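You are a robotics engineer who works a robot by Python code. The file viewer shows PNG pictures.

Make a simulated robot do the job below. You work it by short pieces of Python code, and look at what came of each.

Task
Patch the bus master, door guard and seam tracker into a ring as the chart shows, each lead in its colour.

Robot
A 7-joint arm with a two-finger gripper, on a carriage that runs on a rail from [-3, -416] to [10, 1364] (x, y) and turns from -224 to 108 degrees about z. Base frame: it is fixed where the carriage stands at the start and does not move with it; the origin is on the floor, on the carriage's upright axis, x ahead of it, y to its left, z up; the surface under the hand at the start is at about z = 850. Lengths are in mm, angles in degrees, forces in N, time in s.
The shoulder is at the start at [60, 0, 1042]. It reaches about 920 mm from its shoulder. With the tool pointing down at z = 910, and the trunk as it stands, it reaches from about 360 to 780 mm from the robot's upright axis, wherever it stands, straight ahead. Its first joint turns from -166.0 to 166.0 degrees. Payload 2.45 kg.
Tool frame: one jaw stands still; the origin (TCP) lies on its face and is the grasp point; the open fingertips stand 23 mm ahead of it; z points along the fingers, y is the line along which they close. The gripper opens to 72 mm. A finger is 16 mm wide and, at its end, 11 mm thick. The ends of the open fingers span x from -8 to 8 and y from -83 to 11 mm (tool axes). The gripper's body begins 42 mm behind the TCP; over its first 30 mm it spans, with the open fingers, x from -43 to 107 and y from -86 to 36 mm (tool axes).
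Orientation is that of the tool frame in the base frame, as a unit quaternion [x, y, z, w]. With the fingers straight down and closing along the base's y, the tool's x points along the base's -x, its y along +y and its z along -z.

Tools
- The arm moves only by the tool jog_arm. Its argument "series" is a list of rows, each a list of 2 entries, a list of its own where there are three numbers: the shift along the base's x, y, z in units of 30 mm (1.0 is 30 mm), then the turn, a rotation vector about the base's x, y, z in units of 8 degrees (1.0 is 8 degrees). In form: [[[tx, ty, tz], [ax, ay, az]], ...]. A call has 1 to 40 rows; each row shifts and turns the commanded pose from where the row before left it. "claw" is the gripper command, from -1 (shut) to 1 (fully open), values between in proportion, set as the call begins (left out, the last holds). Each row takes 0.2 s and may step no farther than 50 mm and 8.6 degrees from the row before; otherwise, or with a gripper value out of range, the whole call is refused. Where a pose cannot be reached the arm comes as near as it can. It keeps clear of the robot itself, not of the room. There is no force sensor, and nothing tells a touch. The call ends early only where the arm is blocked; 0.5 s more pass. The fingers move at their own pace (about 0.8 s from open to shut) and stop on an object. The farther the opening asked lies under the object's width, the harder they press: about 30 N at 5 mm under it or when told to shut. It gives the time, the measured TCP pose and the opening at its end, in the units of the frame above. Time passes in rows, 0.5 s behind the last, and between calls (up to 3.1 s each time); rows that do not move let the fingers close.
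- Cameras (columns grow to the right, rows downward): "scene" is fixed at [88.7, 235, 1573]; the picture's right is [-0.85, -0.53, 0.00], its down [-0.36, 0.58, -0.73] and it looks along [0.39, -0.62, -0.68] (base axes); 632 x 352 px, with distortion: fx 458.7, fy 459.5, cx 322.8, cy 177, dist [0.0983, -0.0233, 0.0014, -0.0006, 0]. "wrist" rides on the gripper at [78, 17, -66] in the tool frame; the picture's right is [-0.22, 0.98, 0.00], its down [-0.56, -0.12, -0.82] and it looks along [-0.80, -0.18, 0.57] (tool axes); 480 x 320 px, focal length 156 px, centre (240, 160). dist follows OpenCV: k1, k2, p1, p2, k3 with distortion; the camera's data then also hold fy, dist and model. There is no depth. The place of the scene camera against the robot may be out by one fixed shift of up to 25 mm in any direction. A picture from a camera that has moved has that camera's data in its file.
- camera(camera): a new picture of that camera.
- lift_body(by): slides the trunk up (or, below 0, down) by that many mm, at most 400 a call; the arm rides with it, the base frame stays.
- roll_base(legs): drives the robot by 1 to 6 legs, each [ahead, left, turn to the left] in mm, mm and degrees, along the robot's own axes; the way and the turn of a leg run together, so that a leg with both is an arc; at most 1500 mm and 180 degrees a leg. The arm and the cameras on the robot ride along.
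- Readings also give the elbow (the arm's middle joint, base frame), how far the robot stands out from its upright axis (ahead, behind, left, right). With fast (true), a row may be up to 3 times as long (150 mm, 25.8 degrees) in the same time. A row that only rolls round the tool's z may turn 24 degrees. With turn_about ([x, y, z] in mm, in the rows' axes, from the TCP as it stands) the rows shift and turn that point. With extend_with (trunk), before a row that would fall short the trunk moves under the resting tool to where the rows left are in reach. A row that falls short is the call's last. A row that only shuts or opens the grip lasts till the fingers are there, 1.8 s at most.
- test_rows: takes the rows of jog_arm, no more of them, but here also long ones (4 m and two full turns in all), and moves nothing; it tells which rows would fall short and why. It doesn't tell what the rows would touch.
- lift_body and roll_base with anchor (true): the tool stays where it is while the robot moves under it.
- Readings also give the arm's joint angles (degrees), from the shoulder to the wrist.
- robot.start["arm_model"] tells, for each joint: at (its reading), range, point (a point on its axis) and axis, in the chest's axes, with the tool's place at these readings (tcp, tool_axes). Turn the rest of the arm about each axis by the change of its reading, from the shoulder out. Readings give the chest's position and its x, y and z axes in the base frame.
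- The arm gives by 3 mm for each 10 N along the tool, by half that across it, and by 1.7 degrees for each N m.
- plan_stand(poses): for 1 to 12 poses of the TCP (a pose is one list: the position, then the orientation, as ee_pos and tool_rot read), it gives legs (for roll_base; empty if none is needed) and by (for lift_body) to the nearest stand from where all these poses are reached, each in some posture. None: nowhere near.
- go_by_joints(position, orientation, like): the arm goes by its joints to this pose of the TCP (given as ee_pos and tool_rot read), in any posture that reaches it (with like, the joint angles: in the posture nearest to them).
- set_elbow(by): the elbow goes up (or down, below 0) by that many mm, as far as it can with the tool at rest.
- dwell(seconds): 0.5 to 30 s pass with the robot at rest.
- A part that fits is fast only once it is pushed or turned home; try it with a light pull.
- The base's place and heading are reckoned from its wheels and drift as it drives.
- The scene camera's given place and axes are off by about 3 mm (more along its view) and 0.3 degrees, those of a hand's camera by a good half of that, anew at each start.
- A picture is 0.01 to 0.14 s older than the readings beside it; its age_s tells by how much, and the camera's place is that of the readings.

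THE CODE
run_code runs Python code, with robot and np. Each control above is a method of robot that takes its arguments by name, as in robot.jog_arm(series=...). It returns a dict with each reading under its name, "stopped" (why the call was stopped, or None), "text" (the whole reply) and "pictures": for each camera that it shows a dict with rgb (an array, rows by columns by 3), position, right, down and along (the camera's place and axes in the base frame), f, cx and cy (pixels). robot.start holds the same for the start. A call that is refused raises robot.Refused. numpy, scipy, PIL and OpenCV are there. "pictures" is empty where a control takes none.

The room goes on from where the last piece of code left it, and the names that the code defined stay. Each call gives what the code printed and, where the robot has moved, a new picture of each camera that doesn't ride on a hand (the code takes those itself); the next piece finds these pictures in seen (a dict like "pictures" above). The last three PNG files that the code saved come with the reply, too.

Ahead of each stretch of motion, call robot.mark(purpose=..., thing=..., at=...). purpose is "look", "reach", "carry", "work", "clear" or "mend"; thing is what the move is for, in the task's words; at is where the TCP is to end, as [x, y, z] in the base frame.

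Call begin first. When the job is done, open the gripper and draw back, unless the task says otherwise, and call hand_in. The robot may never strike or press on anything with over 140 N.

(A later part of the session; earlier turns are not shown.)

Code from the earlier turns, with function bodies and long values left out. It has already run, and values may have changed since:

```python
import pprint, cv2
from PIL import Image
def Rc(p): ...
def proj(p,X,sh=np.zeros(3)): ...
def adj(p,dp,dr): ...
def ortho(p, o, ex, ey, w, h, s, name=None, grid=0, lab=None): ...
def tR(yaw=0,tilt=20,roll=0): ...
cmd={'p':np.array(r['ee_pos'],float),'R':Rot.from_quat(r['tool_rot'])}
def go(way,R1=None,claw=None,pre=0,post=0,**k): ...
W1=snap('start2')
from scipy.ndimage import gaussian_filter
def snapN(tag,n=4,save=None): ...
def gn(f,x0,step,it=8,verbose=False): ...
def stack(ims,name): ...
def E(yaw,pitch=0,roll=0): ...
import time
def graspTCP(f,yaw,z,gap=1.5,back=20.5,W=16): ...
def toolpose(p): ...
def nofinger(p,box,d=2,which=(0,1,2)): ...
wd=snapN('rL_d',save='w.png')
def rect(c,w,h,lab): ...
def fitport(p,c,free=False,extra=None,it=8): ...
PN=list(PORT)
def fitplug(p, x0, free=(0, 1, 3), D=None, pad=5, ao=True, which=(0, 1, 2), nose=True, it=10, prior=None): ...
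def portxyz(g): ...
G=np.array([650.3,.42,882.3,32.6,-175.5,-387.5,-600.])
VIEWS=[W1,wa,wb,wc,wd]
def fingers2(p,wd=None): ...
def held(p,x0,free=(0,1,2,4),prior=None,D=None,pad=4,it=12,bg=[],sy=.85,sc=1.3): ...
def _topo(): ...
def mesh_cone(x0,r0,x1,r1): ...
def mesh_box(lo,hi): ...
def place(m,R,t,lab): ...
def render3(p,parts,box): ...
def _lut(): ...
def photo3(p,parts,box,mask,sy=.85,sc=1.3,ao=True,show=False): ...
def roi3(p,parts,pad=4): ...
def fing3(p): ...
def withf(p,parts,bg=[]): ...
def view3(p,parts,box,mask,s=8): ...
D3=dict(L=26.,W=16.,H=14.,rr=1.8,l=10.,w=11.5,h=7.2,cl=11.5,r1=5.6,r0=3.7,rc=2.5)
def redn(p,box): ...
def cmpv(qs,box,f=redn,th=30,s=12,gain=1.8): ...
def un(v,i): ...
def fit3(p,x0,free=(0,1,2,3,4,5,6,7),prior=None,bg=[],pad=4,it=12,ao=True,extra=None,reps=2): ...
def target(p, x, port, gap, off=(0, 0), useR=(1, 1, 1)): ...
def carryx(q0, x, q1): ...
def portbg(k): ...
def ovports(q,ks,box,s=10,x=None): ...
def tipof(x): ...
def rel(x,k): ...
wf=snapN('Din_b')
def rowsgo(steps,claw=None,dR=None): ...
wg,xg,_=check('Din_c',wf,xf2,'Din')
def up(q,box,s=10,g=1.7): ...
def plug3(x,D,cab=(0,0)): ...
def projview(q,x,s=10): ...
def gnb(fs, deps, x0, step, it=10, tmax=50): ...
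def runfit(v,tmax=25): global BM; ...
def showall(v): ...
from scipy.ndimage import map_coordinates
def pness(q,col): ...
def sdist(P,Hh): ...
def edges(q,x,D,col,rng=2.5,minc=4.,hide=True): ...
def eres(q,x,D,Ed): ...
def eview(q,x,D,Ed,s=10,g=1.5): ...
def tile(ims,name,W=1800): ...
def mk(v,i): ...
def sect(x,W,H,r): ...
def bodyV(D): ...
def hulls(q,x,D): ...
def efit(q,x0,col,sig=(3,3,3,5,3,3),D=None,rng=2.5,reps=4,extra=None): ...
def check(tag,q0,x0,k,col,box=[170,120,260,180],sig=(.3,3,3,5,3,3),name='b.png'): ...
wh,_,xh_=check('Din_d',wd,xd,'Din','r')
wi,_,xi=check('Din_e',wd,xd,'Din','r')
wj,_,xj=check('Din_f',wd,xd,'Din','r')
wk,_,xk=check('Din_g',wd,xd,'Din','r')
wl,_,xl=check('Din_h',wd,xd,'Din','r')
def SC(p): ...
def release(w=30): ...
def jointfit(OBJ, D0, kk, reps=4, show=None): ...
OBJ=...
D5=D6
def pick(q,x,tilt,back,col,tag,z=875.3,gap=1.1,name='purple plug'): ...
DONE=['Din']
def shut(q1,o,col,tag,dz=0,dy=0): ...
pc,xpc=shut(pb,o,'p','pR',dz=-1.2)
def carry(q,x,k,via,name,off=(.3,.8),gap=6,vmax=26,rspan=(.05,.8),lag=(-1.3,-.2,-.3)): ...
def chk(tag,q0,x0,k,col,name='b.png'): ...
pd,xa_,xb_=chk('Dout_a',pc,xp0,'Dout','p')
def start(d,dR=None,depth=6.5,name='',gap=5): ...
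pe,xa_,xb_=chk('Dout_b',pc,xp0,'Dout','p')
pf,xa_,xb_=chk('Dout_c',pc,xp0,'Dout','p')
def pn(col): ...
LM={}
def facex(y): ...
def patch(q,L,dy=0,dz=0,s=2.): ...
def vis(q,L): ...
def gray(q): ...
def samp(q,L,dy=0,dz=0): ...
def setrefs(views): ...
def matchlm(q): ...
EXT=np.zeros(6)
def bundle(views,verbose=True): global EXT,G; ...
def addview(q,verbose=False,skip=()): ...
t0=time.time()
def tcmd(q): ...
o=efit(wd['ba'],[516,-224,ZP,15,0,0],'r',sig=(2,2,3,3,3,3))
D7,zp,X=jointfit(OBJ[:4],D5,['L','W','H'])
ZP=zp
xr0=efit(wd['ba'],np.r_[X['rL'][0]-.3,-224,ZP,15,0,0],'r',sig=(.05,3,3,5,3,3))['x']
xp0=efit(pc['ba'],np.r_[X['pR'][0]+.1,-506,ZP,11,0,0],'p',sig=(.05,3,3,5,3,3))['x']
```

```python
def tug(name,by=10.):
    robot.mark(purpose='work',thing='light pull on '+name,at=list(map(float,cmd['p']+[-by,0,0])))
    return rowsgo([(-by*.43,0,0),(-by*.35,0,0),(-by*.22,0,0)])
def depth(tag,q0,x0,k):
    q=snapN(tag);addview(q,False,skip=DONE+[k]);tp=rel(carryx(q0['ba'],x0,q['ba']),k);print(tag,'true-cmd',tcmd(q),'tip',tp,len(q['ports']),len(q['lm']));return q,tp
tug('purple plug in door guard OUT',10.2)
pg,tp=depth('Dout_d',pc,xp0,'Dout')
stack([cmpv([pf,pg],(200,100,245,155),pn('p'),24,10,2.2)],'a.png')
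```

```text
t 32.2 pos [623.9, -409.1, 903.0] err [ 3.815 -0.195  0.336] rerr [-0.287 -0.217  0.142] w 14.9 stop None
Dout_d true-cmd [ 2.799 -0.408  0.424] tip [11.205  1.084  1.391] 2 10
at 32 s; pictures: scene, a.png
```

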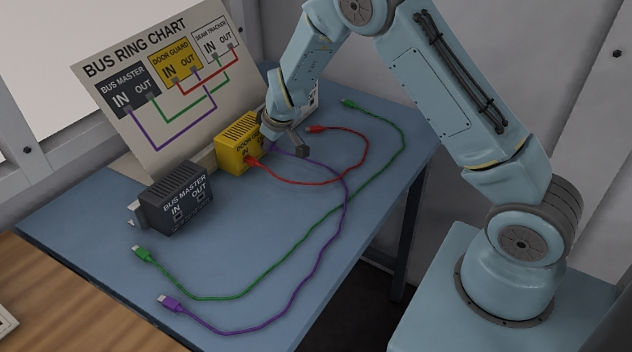

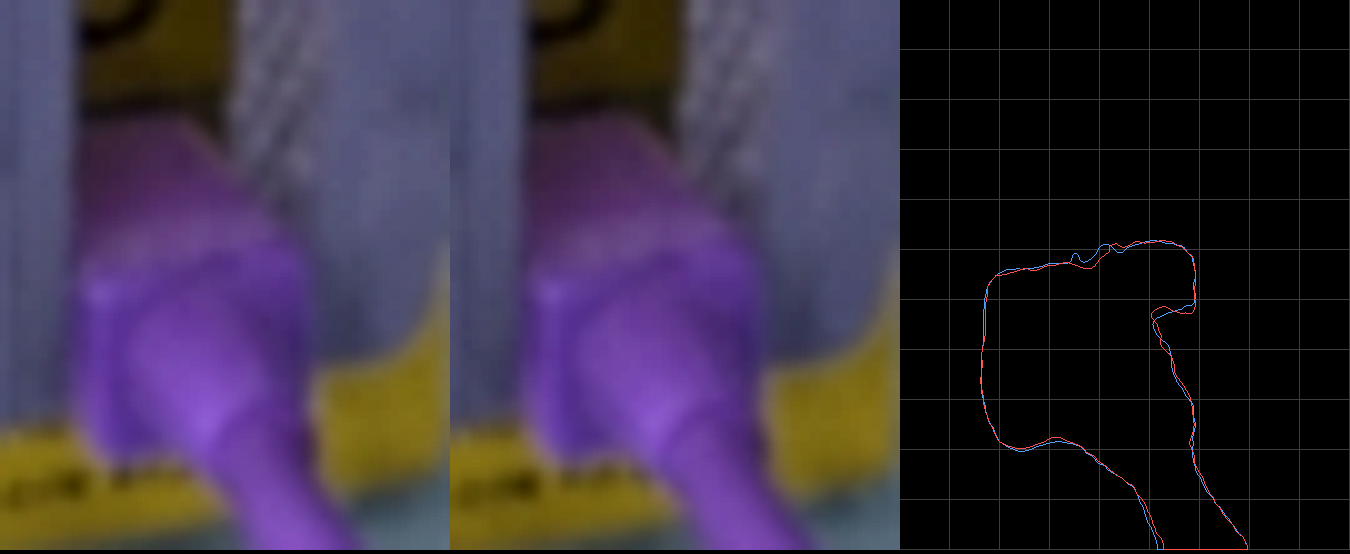

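```python
D5=D7
o=efit(pg['ba'],X['rR'],'r',sig=(3,3,.1,5,1,1));print('rR',o['x'],o['rms']);xr=o['x']
DONE.append('Dout')
release()
g=graspTCP(xr[:2],41,899,gap=2.5,back=26);print(g)
c=cmd['p'].copy()
robot.mark(purpose='reach',thing='red lead, right plug',at=[581.,-562.,875.])
r=go([c+[-1,2.5,8],c+[-8,2,30],[592,-490,938],g+[-1,3,14],g],tR(41,20),vmax=30,amax=7.5,rspan=(.13,.95))
print(r['joint angles'],r['elbow'])
ra=snapN('rR_a',save='w.png');addview(ra,True,skip=DONE);print(tcmd(ra),list(ra['ports']),len(ra['lm']))
o=efit(ra['ba'],xr,'r',sig=(3,3,.1,5,1,1));print(o['x'],o['sd'],o['rms'])
tile([o['im']],'a.png')
```

```text
rR [ 604.383 -553.476  855.962   39.658    0.526   -1.492] 0.1746431227952297
t 32.8 pos [619.8, -409.1, 903.5] err [-0.285 -0.195  0.836] rerr [ 0.094 -0.105 -0.02 ] w 29.9 stop None
[ 577.872 -562.609  899.   ]
t 35.3 pos [577.8, -561.8, 898.2] err [-0.072  0.809 -0.8  ] rerr [ 0.086 -0.119 -0.122] w 29.9 stop None
[37.3, 45.5, 12.3, 97.7, 10.1, 36.8, -95.5] [313.8, -527.3, 1300.2]
cost 82 419 G [ 647.264    0.301  883.288   32.057 -175.817 -386.077 -596.589] ext [-0.396  0.153 -0.235  0.061  0.05   0.013]
[-0.661 -0.475 -0.46 ] ['Min', 'Mout', 'Sout'] 3
[ 603.697 -554.378  856.008   40.901   -0.187   -0.594] [0.331 0.256 0.098 0.396 0.791 0.731] 0.3515485545170886
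at 35 s; pictures: scene, w.png, a.png
```

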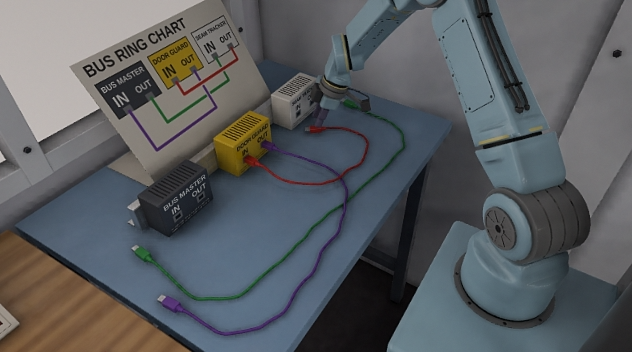

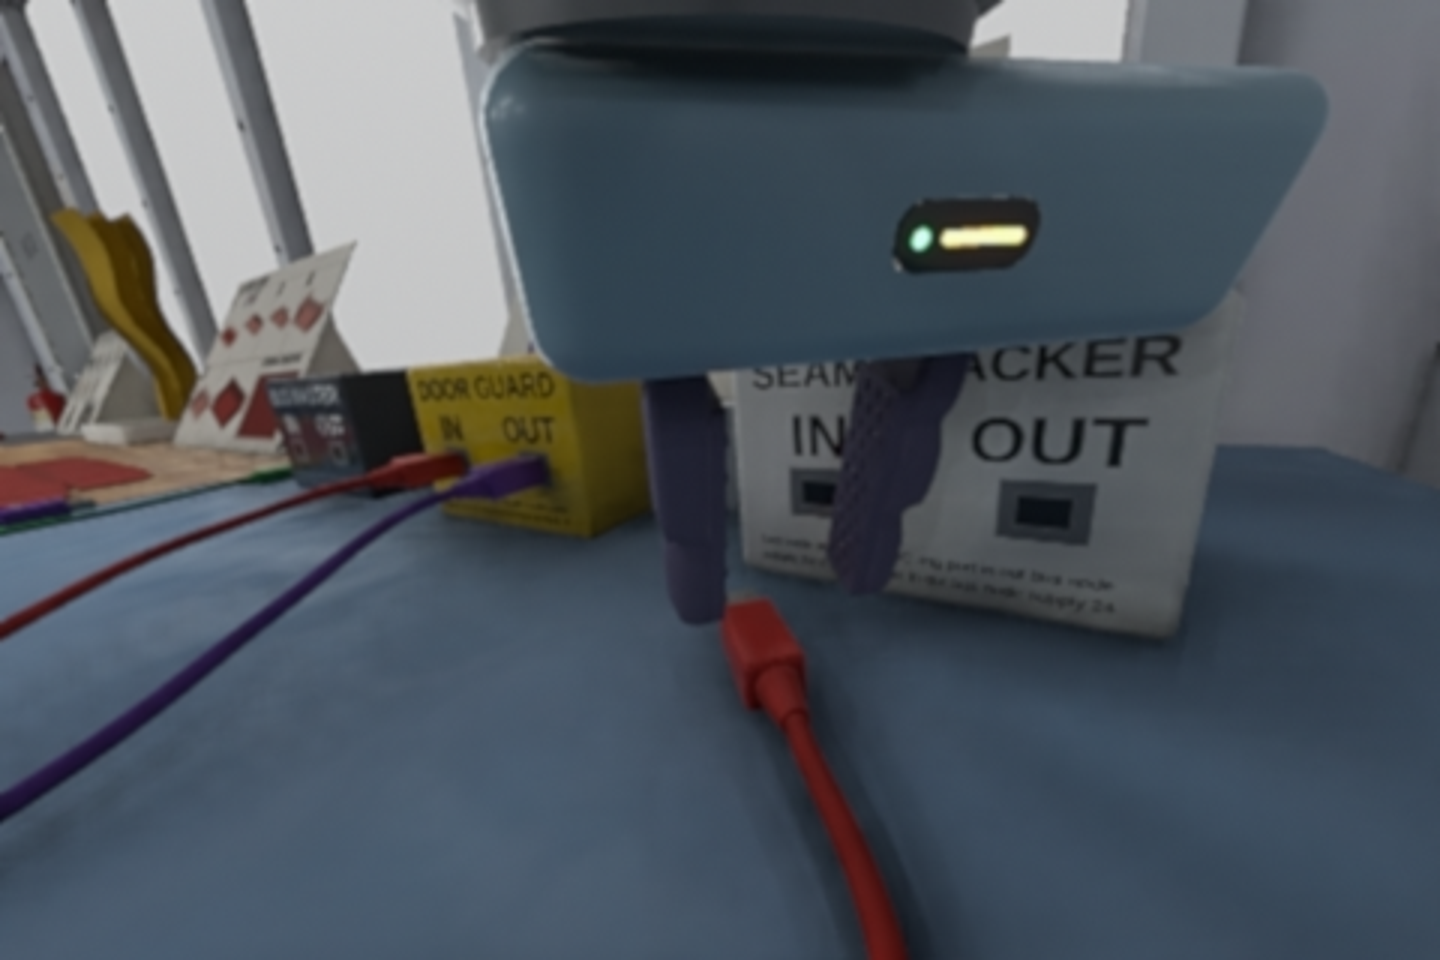

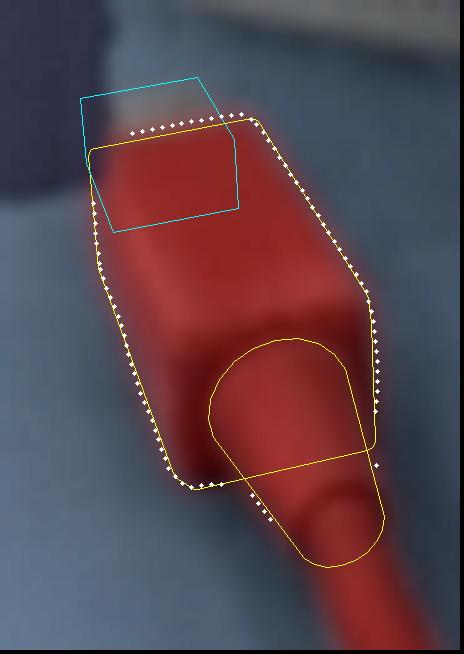

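```python
xr=np.array([604.1,-553.8,ZP,40.7,0,0])
rb,o=pick(ra,xr,20,23,'r','rR',z=874.8,gap=1.7,name='red lead, right plug')
assert abs(tcmd(rb)[2])<2.2
rc,xrc=shut(rb,o,'r','rR')
def alongfit(q,x0,col,s=.05):
    # free fit, with the place along the plug's axis held
    ax=E(x0[3]).apply([1,0,0]);return efit(q['ba'],x0,col,sig=(3,3,3,5,3,3),extra=lambda x:[(x[:3]-x0[:3])@ax/s])
for q in(ra,rb,rc): o=alongfit(q,xr,'r');print(q['tag'],o['x'],o['rms'])
xr0=o['x']
```

```text
t 36.4 pos [582.1, -561.2, 874.7] err [ 1.86   0.131 -0.1  ] rerr [-0.002 -0.151  0.054] w 29.9 stop None
true-cmd [-0.228 -1.444 -0.207] plug [ 603.368 -554.438  855.955   41.323   -0.369   -0.001] in tool [-1.193 -9.066 20.397] ['Min', 'Mout', 'Sin', 'Sout']
t 37.1 pos [582.0, -561.2, 874.7] err [ 1.76   0.131 -0.1  ] rerr [-0.126 -0.197  0.141] w 14.8 stop None
true-cmd [-0.182 -1.504 -0.221] held [ 603.332 -552.847  856.011   42.981   -1.899    0.071] 0.26 in tool [-2.035 -8.199 21.062] tool yaw [40.865 -0.117 -0.086]
rR_a [ 604.089 -553.792  856.46    41.719   -3.627    1.375] 0.22987501298076368
rR_c [ 603.955 -553.64   856.326   42.456   -3.127    1.194] 0.20954912116692354
rR_d [ 603.15  -552.701  856.46    43.407   -3.136    1.373] 0.18192200688431326
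at 37 s; pictures: scene, a.png
```

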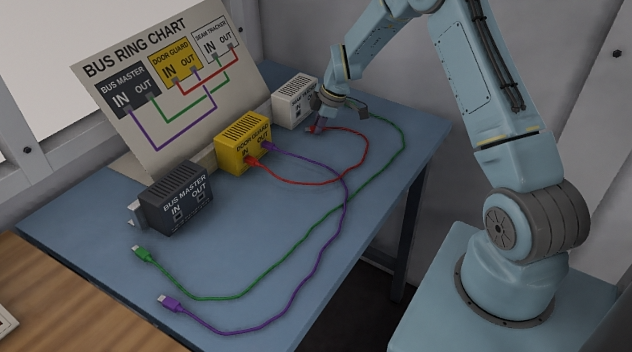

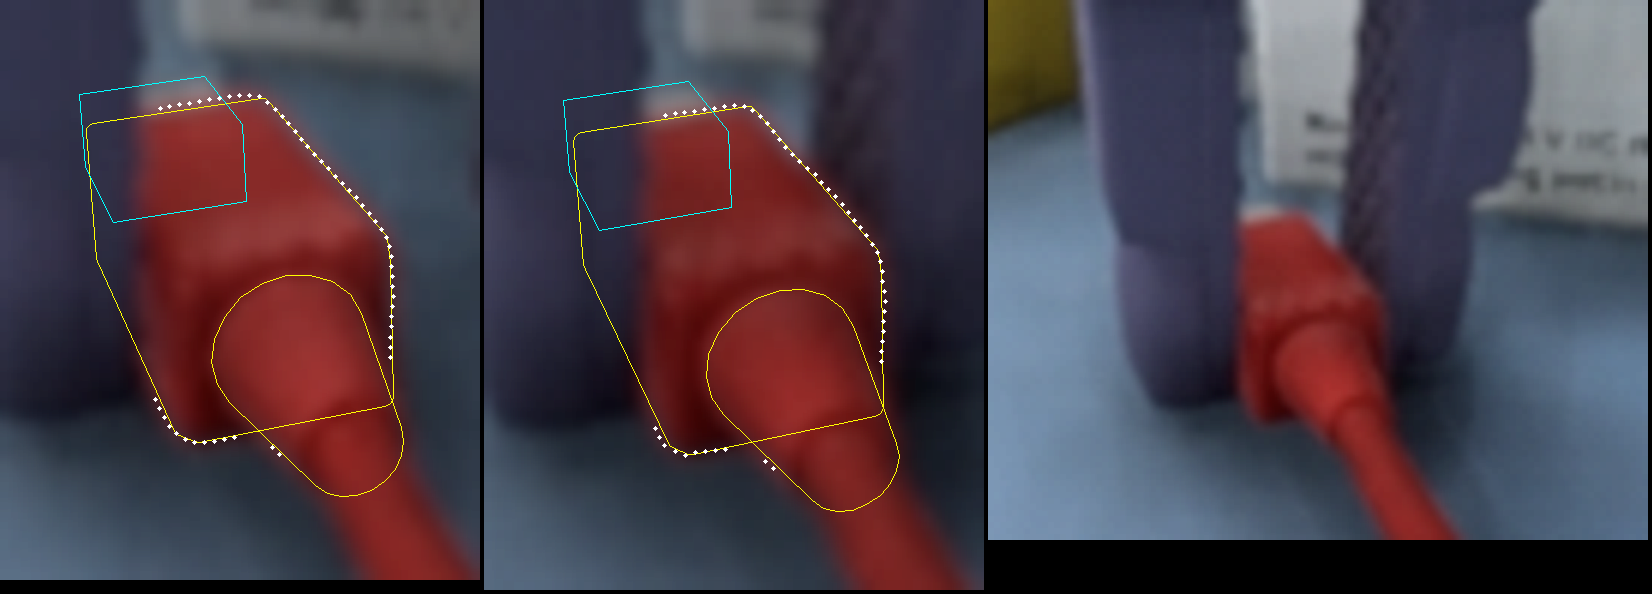

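```python
def truepose(xf,byaw=1.4,bpitch=-2.9,btip=(1.1,1.45)):
    tip=tipof(xf)-E(xf[3]).apply([0,*btip]);a=[xf[3]-byaw,xf[4]-bpitch,0.]
    return np.r_[tip-E(*a).apply([D3['l'],0,0]),a]
xr1=truepose(xr0);print(xr1)
def look(tag,q0,x0,k,col):
    q,tp=depth(tag,q0,x0,k);x=carryx(q0['ba'],x0,q['ba']);print('pose',x)
    P=portxyz(G)[k];gp=-tp[0]+1.3
    im=np.array(ortho(q['ba'],(P[0]-gp,P[1]+16,P[2]+16),(0,-1,0),(0,0,-1),34,28,18));im=np.ascontiguousarray(np.clip(im*2.,0,255).astype(np.uint8))
    cv2.rectangle(im,(int((16-5.7)*18),int((16-3.6)*18)),(int((16+5.7)*18),int((16+3.6)*18)),(0,255,255),1)
    stack([cmpv([q0,q],(200,100,245,155),pn(col),{'r':30,'p':24,'g':18}[col],10,2.),np.hstack([im,np.pad(ovports(q['ba'],PN,[190,120,260,176],9)[:,630:],((0,0),(0,0),(0,0)))])],'a.png')
    return q,tp
carry(rc,xr1,'Sout',lambda c,p:[c+[0,-2,12],c+[3,-22,27]],'red lead to seam tracker OUT',off=(0,0),gap=6,rspan=(.05,.85),lag=(-1.,-.2,0))
rd,tp=look('Sout_a',rc,xr1,'Sout','r')
Image.fromarray(rd['rgb']).resize((1440,960),Image.BICUBIC).rotate(180).save('w.png')
```

```text
[ 603.694 -553.297  855.617   42.007   -0.236    0.   ]
goal [ 604.998 -619.413  902.383] [-1.492  0.119 -0.09 ]
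t 39.6 pos [604.9, -619.4, 901.7] err [-0.098  0.013 -0.683] rerr [-0.144 -0.041  0.171] w 14.8 stop None
[26.5, 46.3, -4.8, 93.6, 22.6, 29.5, -61.1] [343.4, -485.5, 1298.3]
Sout_a true-cmd [-0.034  0.549  0.465] tip [-5.63   0.661  0.439] 1 4
pose [ 628.226 -627.9    883.761   -0.114    0.004   -0.007]
at 40 s; pictures: scene, a.png, w.png
```

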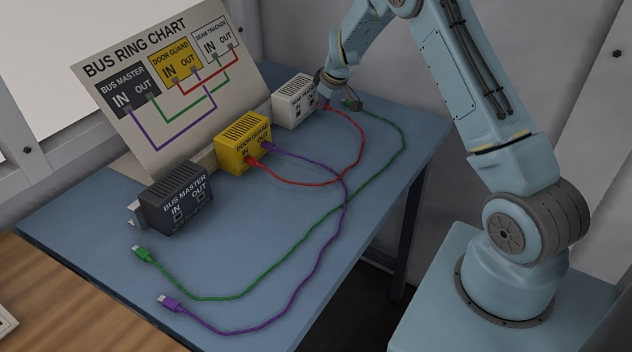

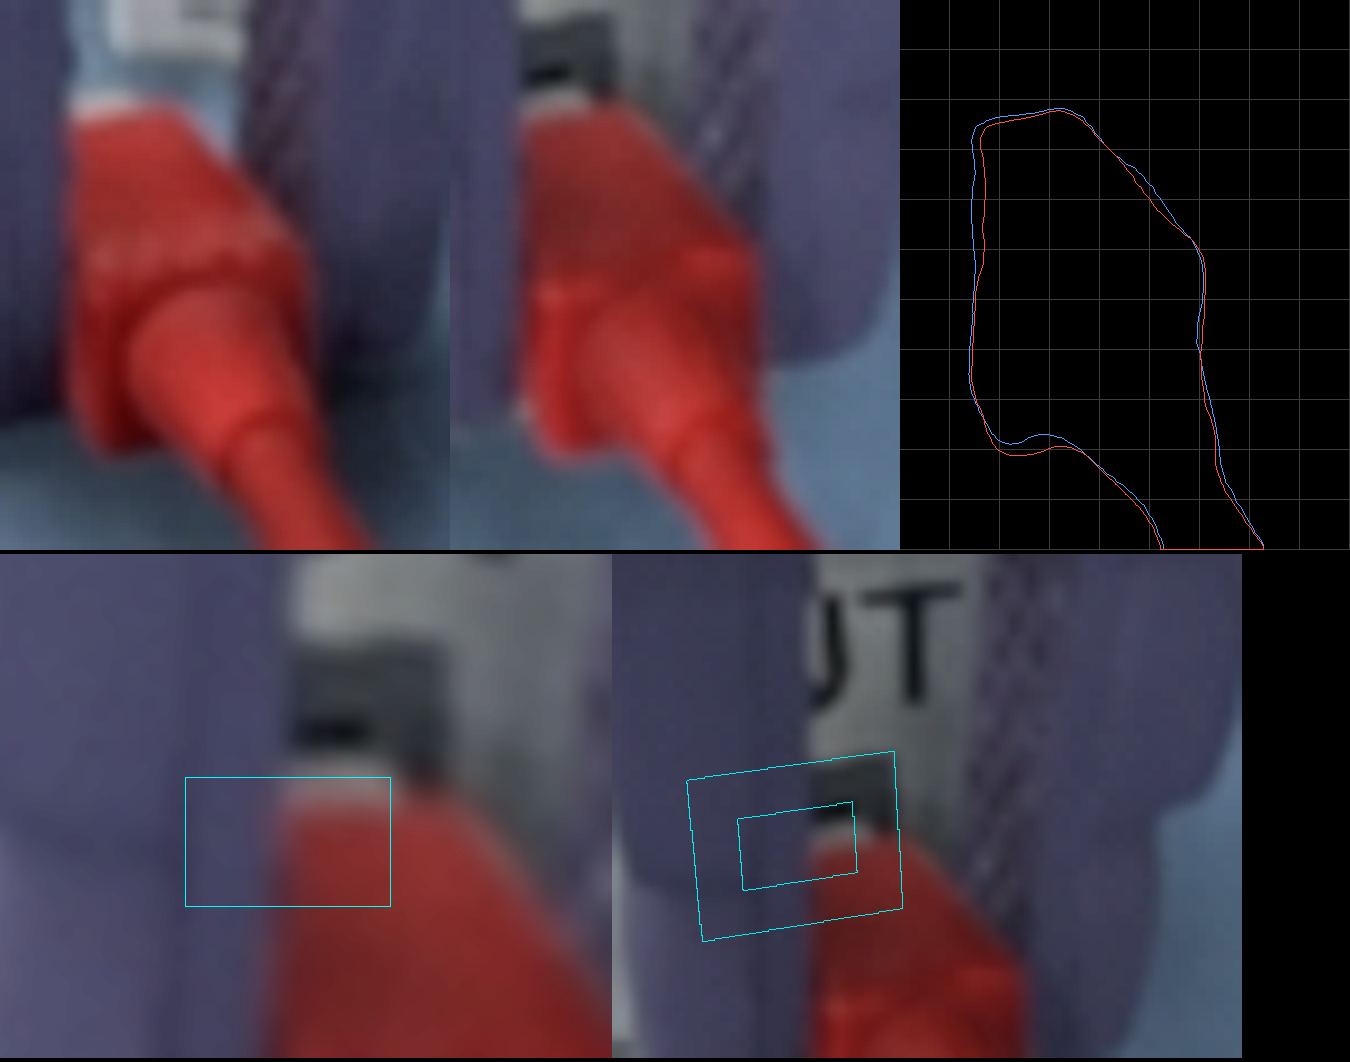

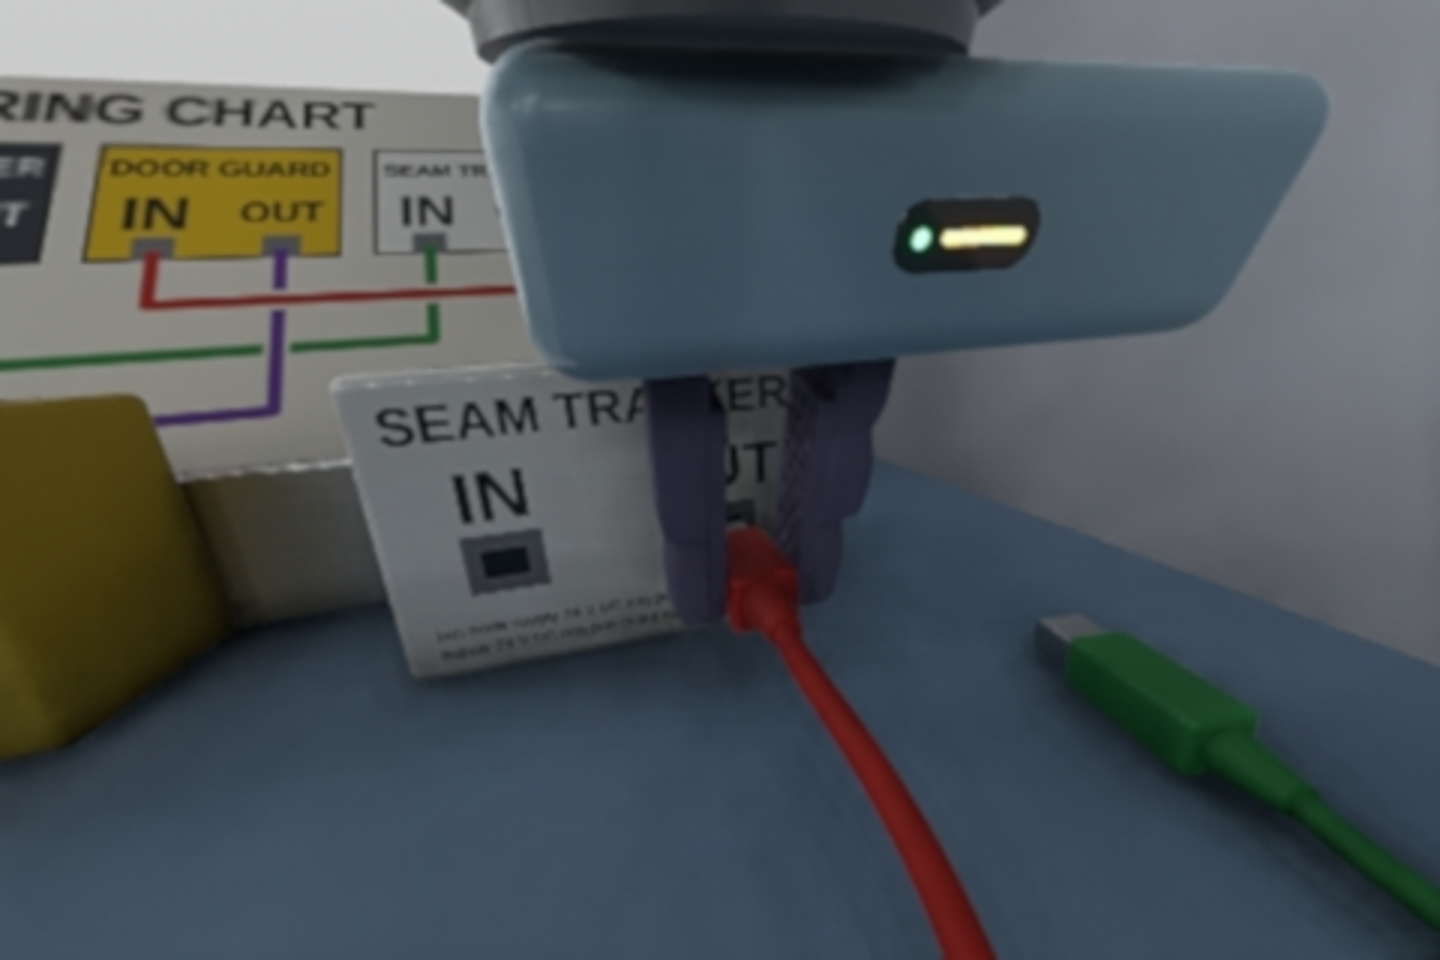

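```python
def insert(q0,x0,k,d,gap,name,tag):
    start(d,name=name,gap=gap)
    q,tp=depth(tag+'_b',q0,x0,k)
    if tcmd(q)[0]<-3 or tp[0]<3.5: print('NOT IN');return q,tp,False
    rest=11.3-tp[0]+7.1+tcmd(q)[0]
    r=rowsgo([(rest*f,0,0) for f in(.25,.25,.21,.17,.12)])
    q,tp=depth(tag+'_c',q0,x0,k);return q,tp,True
re_,tp,ok=insert(rc,xr1,'Sout',(-.15,-.4),5.6,'red plug into seam tracker OUT','Sout')
stack([cmpv([rd,re_],(200,100,245,155),pn('r'),30,10,2.2)],'a.png')
```

```text
t 41.1 pos [616.9, -619.9, 902.5] err [-0.198 -0.337  0.517] rerr [0.027 0.296 0.549] w 14.8 stop None
Sout_b true-cmd [-0.865 -0.302  1.086] tip [ 5.552 -0.112  0.472] 1 4
t 42.2 pos [622.1, -620.5, 903.5] err [-6.98  -0.937  1.517] rerr [0.202 0.539 0.23 ] w 14.8 stop None
Sout_c true-cmd [-6.633 -0.216  1.093] tip [11.651 -0.078  0.347] 1 4
at 42 s; pictures: scene, a.png
```

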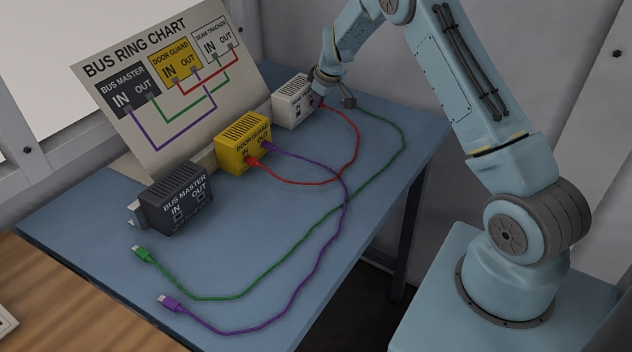

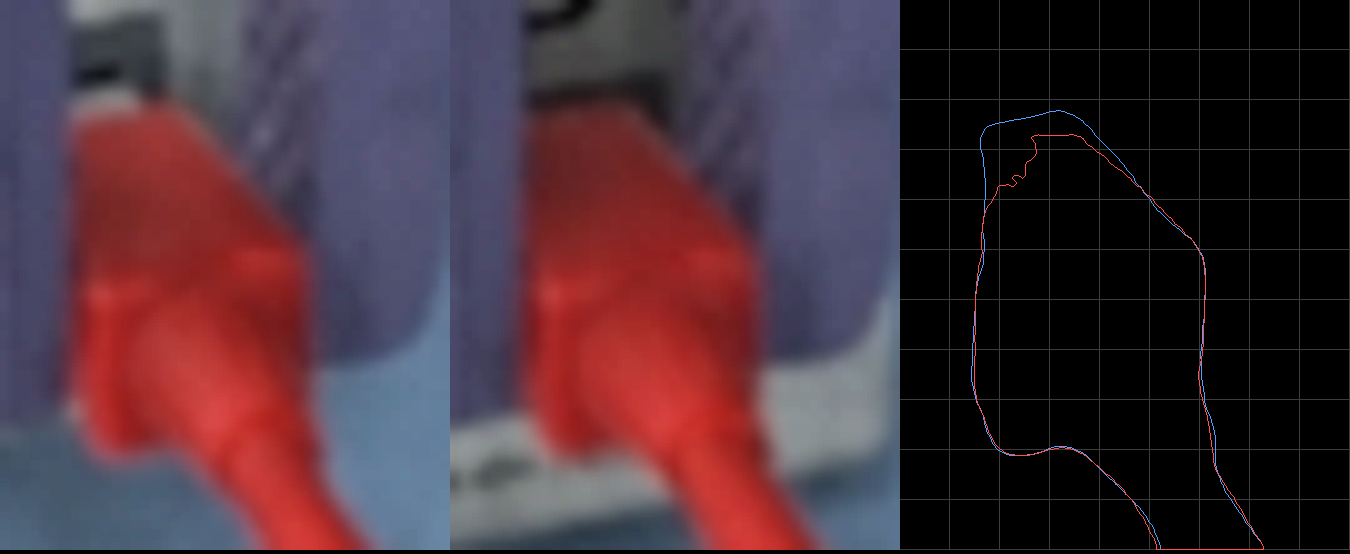

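```python
tug('red plug in seam tracker OUT',9.8)
rf,tp=depth('Sout_d',rc,xr1,'Sout')
ims=[]
for q in(rd,rf):
    o=efit(q['ba'],[592,-708,ZP,-5,0,0],'g',sig=(6,6,.1,6,.3,.3),rng=5,reps=6);print(o['x'],o['rms']);ims.append(o['im'])
xg=o['x'];tile(ims,'a.png')
ortho(SC(seen['scene']),(720,60,856),(0,-1,0),(-1,0,0),860,430,2,'c.png',50)
```

```text
t 43.0 pos [621.8, -620.4, 903.2] err [ 2.52  -0.837  1.217] rerr [-0.185 -0.153  0.397] w 14.8 stop None
Sout_d true-cmd [ 2.868 -0.154  0.798] tip [11.666 -0.056  0.439] 1 4
[ 591.581 -711.777  855.875   -6.541   -0.397    0.056] 0.19933939736890455
[ 591.425 -711.871  855.972   -6.241   -0.395   -0.089] 0.19174442502384892
at 43 s; pictures: scene, a.png, c.png
```

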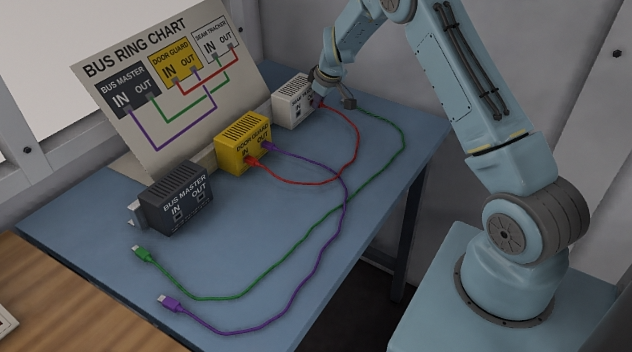

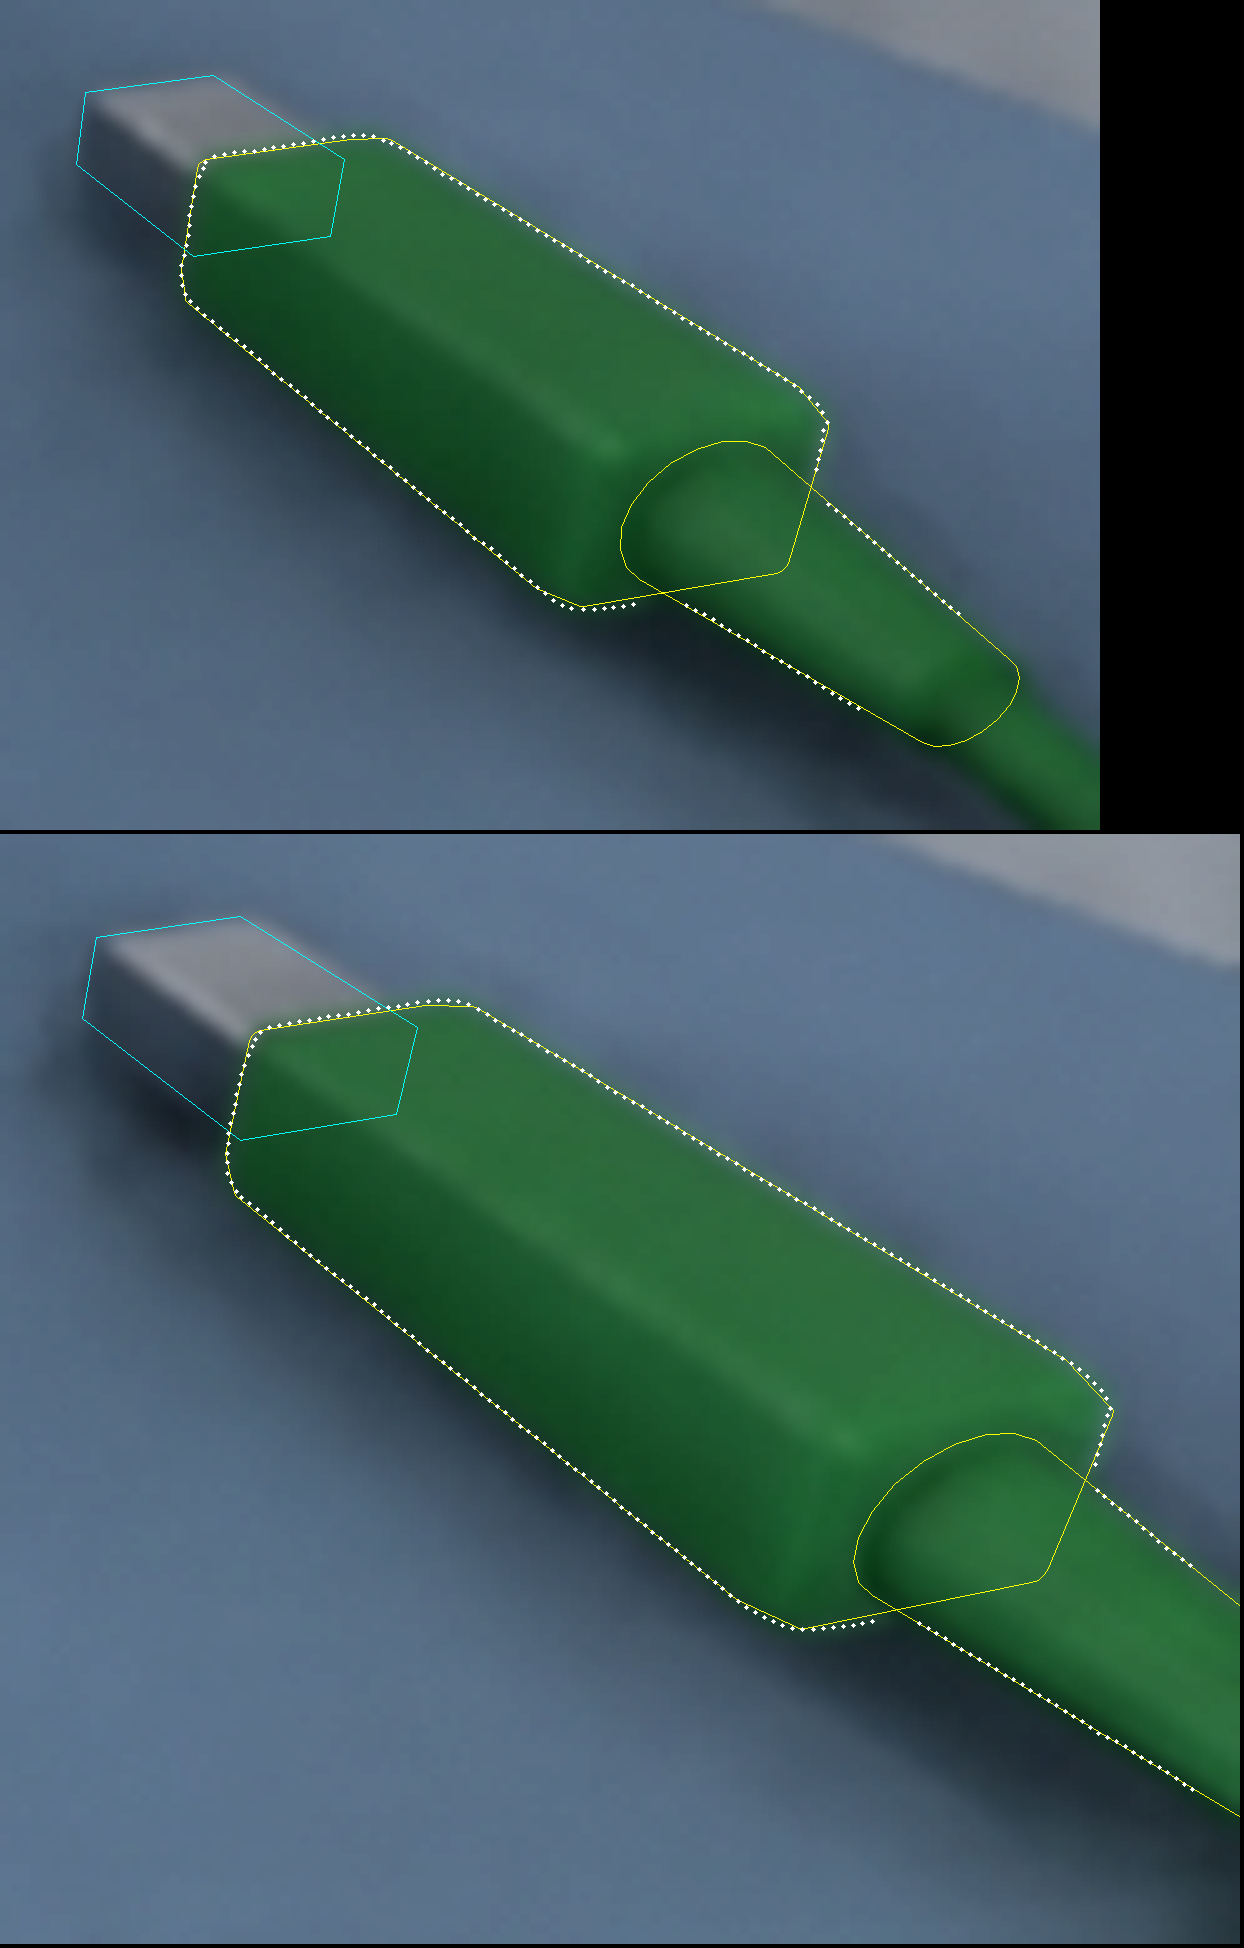

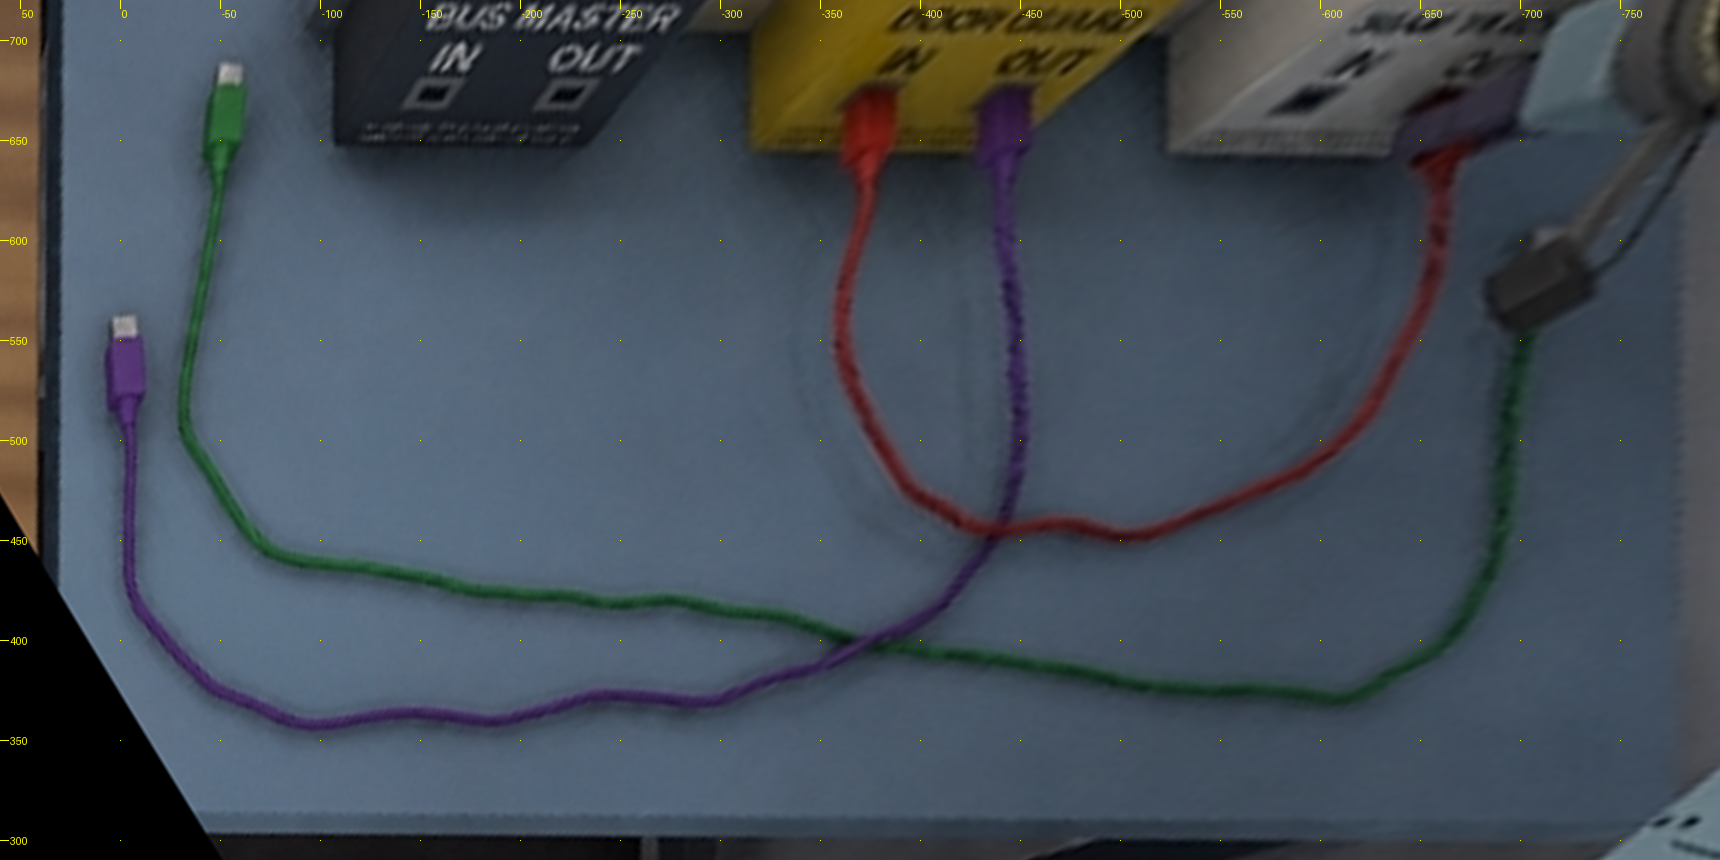

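```python
DONE.append('Sout')
release()
g=graspTCP(xg[:2],-6.4,897,gap=2.5,back=24.5);print(g)
c=cmd['p'].copy()
robot.mark(purpose='reach',thing='green lead, right plug',at=[570.,-699.,875.])
r=go([c+[-1,2.5,8],c+[-8,2,28],[586,-668,928],g+[0,2,10],g],tR(-6.4,20),vmax=26,rspan=(.15,.9))
print(r['joint angles'],r['elbow'])
ga=snapN('gR_a',save='w.png');addview(ga,True,skip=DONE);print(tcmd(ga),list(ga['ports']),len(ga['lm']))
o=alongfit(ga,xg,'g');print(o['x'],o['sd'],o['rms'],truepose(o['x']))
tile([o['im']],'a.png')
```

```text
t 43.6 pos [620.0, -619.3, 904.2] err [0.72  0.263 2.217] rerr [-0.109 -0.4   -0.055] w 29.9 stop None
[ 568.248 -698.705  897.   ]
t 45.7 pos [568.4, -697.9, 898.5] err [0.152 0.805 1.5  ] rerr [-0.151 -0.067 -0.03 ] w 29.9 stop None
[34.4, 47.9, -5.8, 90.8, 24.3, 32.0, -66.4] [325.4, -529.1, 1283.7]
cost 114 493 G [ 647.007    0.307  883.337   32.064 -175.992 -385.971 -596.402] ext [-0.356  0.056 -0.309  0.036  0.023  0.032]
[-0.282 -0.801  0.82 ] ['Sin'] 7
[ 591.382 -712.28   856.208   -6.699   -2.703   -0.333] [0.051 0.133 0.17  0.343 0.628 0.869] 0.24163873598150964 [ 591.279 -713.08   855.365   -8.099    0.197    0.   ]
at 46 s; pictures: scene, w.png, a.png
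```

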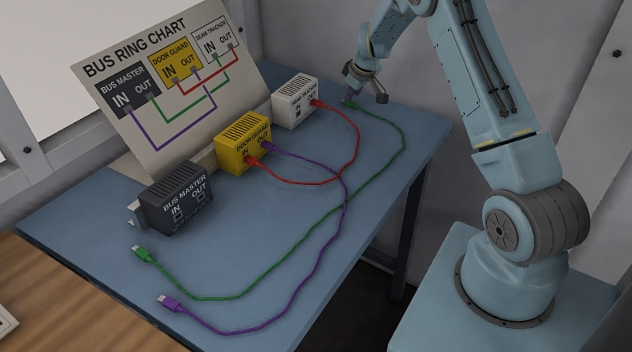

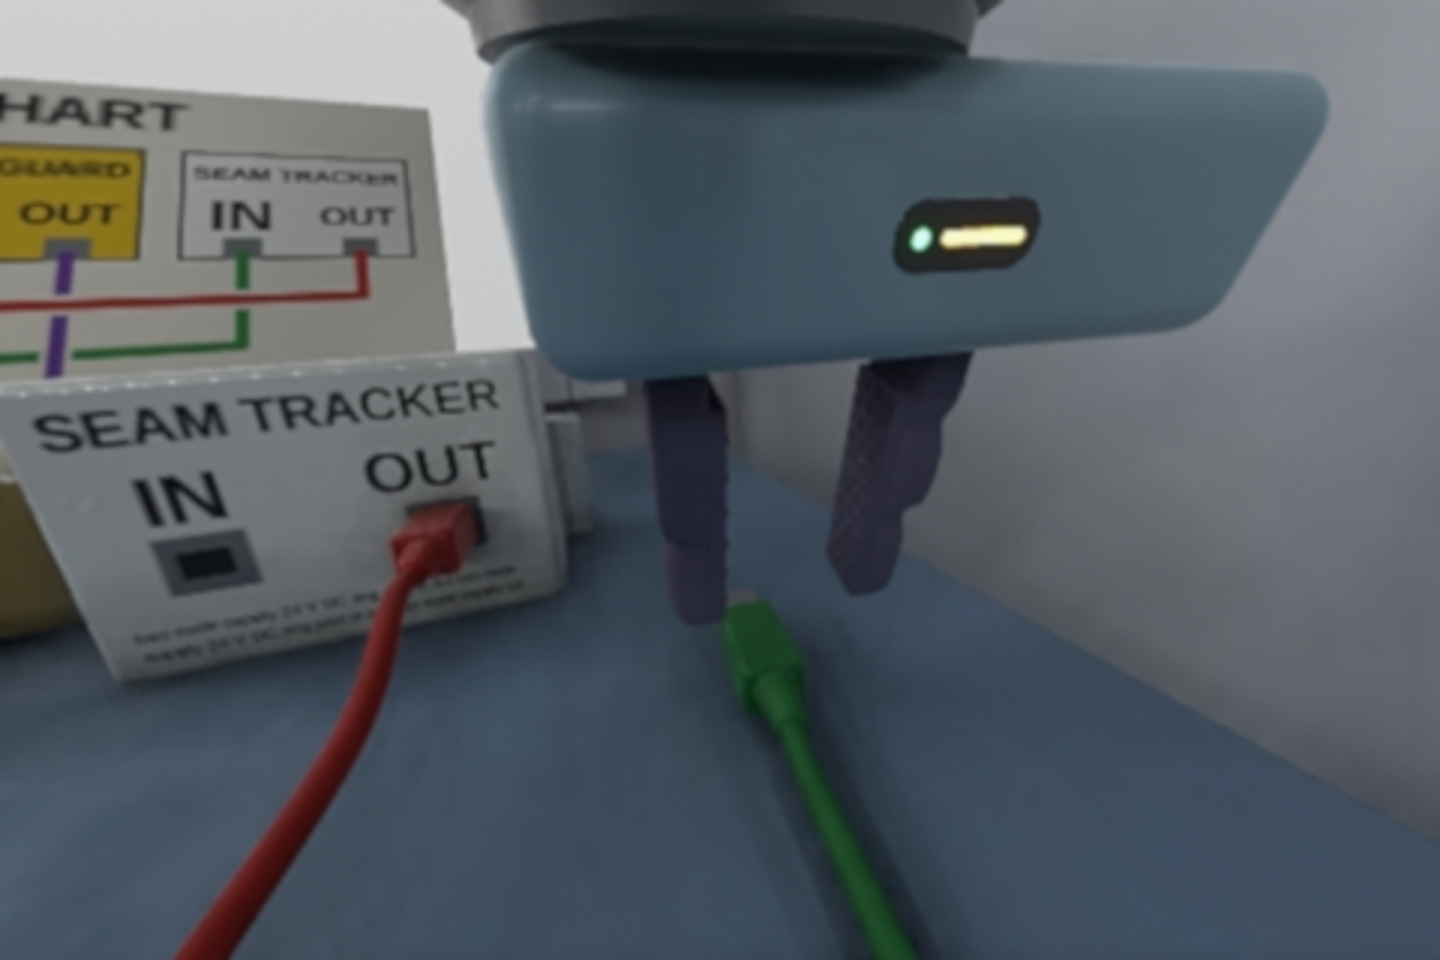

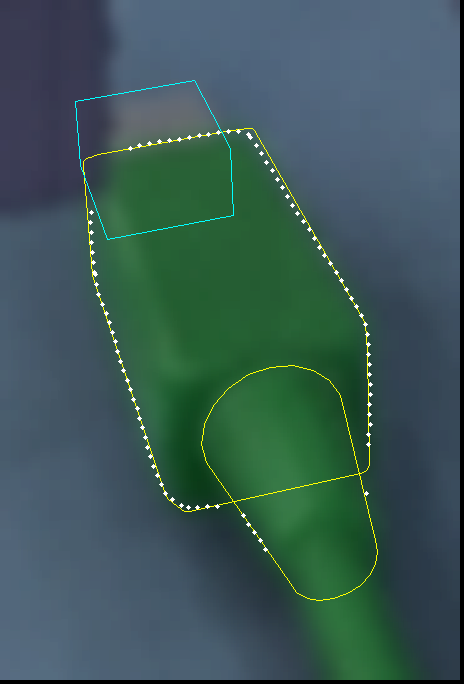

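```python
xg=np.array([591.3,-712.3,ZP,-7.2,0,0])
gb,o=pick(ga,xg,20,23,'g','gR',z=874.3,gap=1.9,name='green lead, right plug')
assert abs(tcmd(gb)[2])<2.2
gc,_=shut(gb,o,'g','gR')
for q in(gb,gc): o=alongfit(q,xg,'g');print(q['tag'],o['x'],o['rms'],truepose(o['x']))
xg0=o['x']
```

```text
t 46.7 pos [568.6, -698.9, 874.0] err [-1.141  0.547 -0.3  ] rerr [-0.165 -0.065  0.187] w 29.9 stop None
true-cmd [-1.382 -0.67   0.666] plug [ 590.934 -711.53   855.922   -5.726   -0.523   -0.074] in tool [-1.69  -8.913 21.035] ['Sin']
t 47.5 pos [568.6, -698.8, 874.0] err [-1.141  0.647 -0.3  ] rerr [-0.165 -0.065  0.187] w 15.0 stop None
true-cmd [-1.265 -0.572  0.674] held [ 592.256 -710.967  855.961   -5.132   -1.775   -0.485] 0.28 in tool [-2.661 -8.457 21.71 ] tool yaw [-6.944 -0.053 -0.029]
gR_c [ 591.422 -711.342  856.416   -4.947   -2.475    0.729] 0.14352549921582022 [ 591.345 -712.145  855.574   -6.347    0.425    0.   ]
gR_d [ 591.527 -710.491  856.626   -5.045   -2.316    0.784] 0.19746844548181078 [ 591.45  -711.295  855.783   -6.445    0.584    0.   ]
at 48 s; pictures: scene, a.png
```

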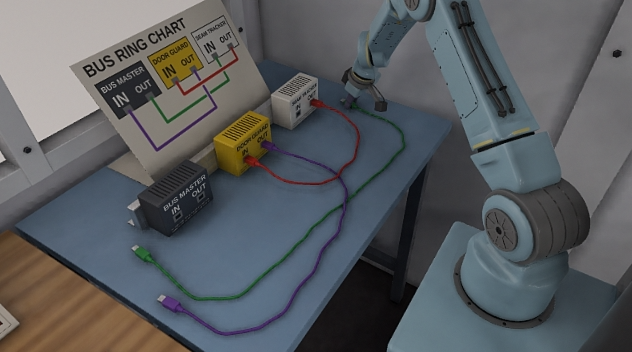

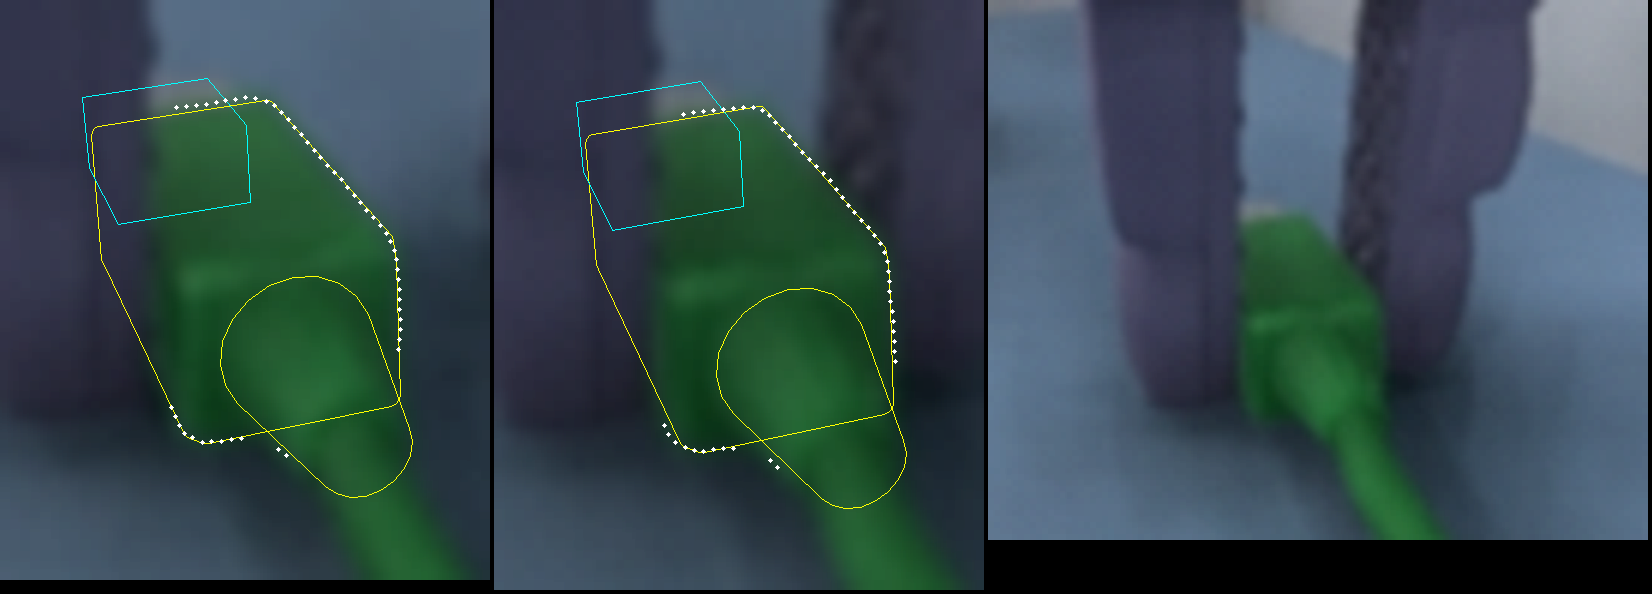

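```python
xg1=truepose(xg0);xg1[4]=0.2
carry(gc,xg1,'Sin',lambda c,p:[c+[1,2,22],[574,-672,942],[582,-615,958],[588,-566,935],[590,p[1]-1,p[2]+8]],'green lead to seam tracker IN',off=(0,.3),gap=6,rspan=(.1,.8),lag=(-.4,.3,.5),vmax=30)
gd,tp=look('Sin_a',gc,xg1,'Sin','g')
Image.fromarray(gd['rgb']).resize((1440,960),Image.BICUBIC).rotate(180).save('w.png')
```

```text
goal [ 604.562 -555.745  902.281] [-0.849 -0.253 -0.027]
t 50.4 pos [605.0, -555.6, 902.3] err [0.438 0.145 0.019] rerr [0.036 0.084 0.152] w 15.0 stop None
[21.0, 43.3, -4.1, 100.2, 25.2, 23.7, -56.5] [342.3, -454.2, 1309.0]
Sin_a true-cmd [0.418 1.243 0.698] tip [-5.494  0.6    0.35 ] 0 5
pose [ 628.824 -563.615  883.757   -0.231    0.147    0.117]
at 50 s; pictures: scene, a.png, w.png
```

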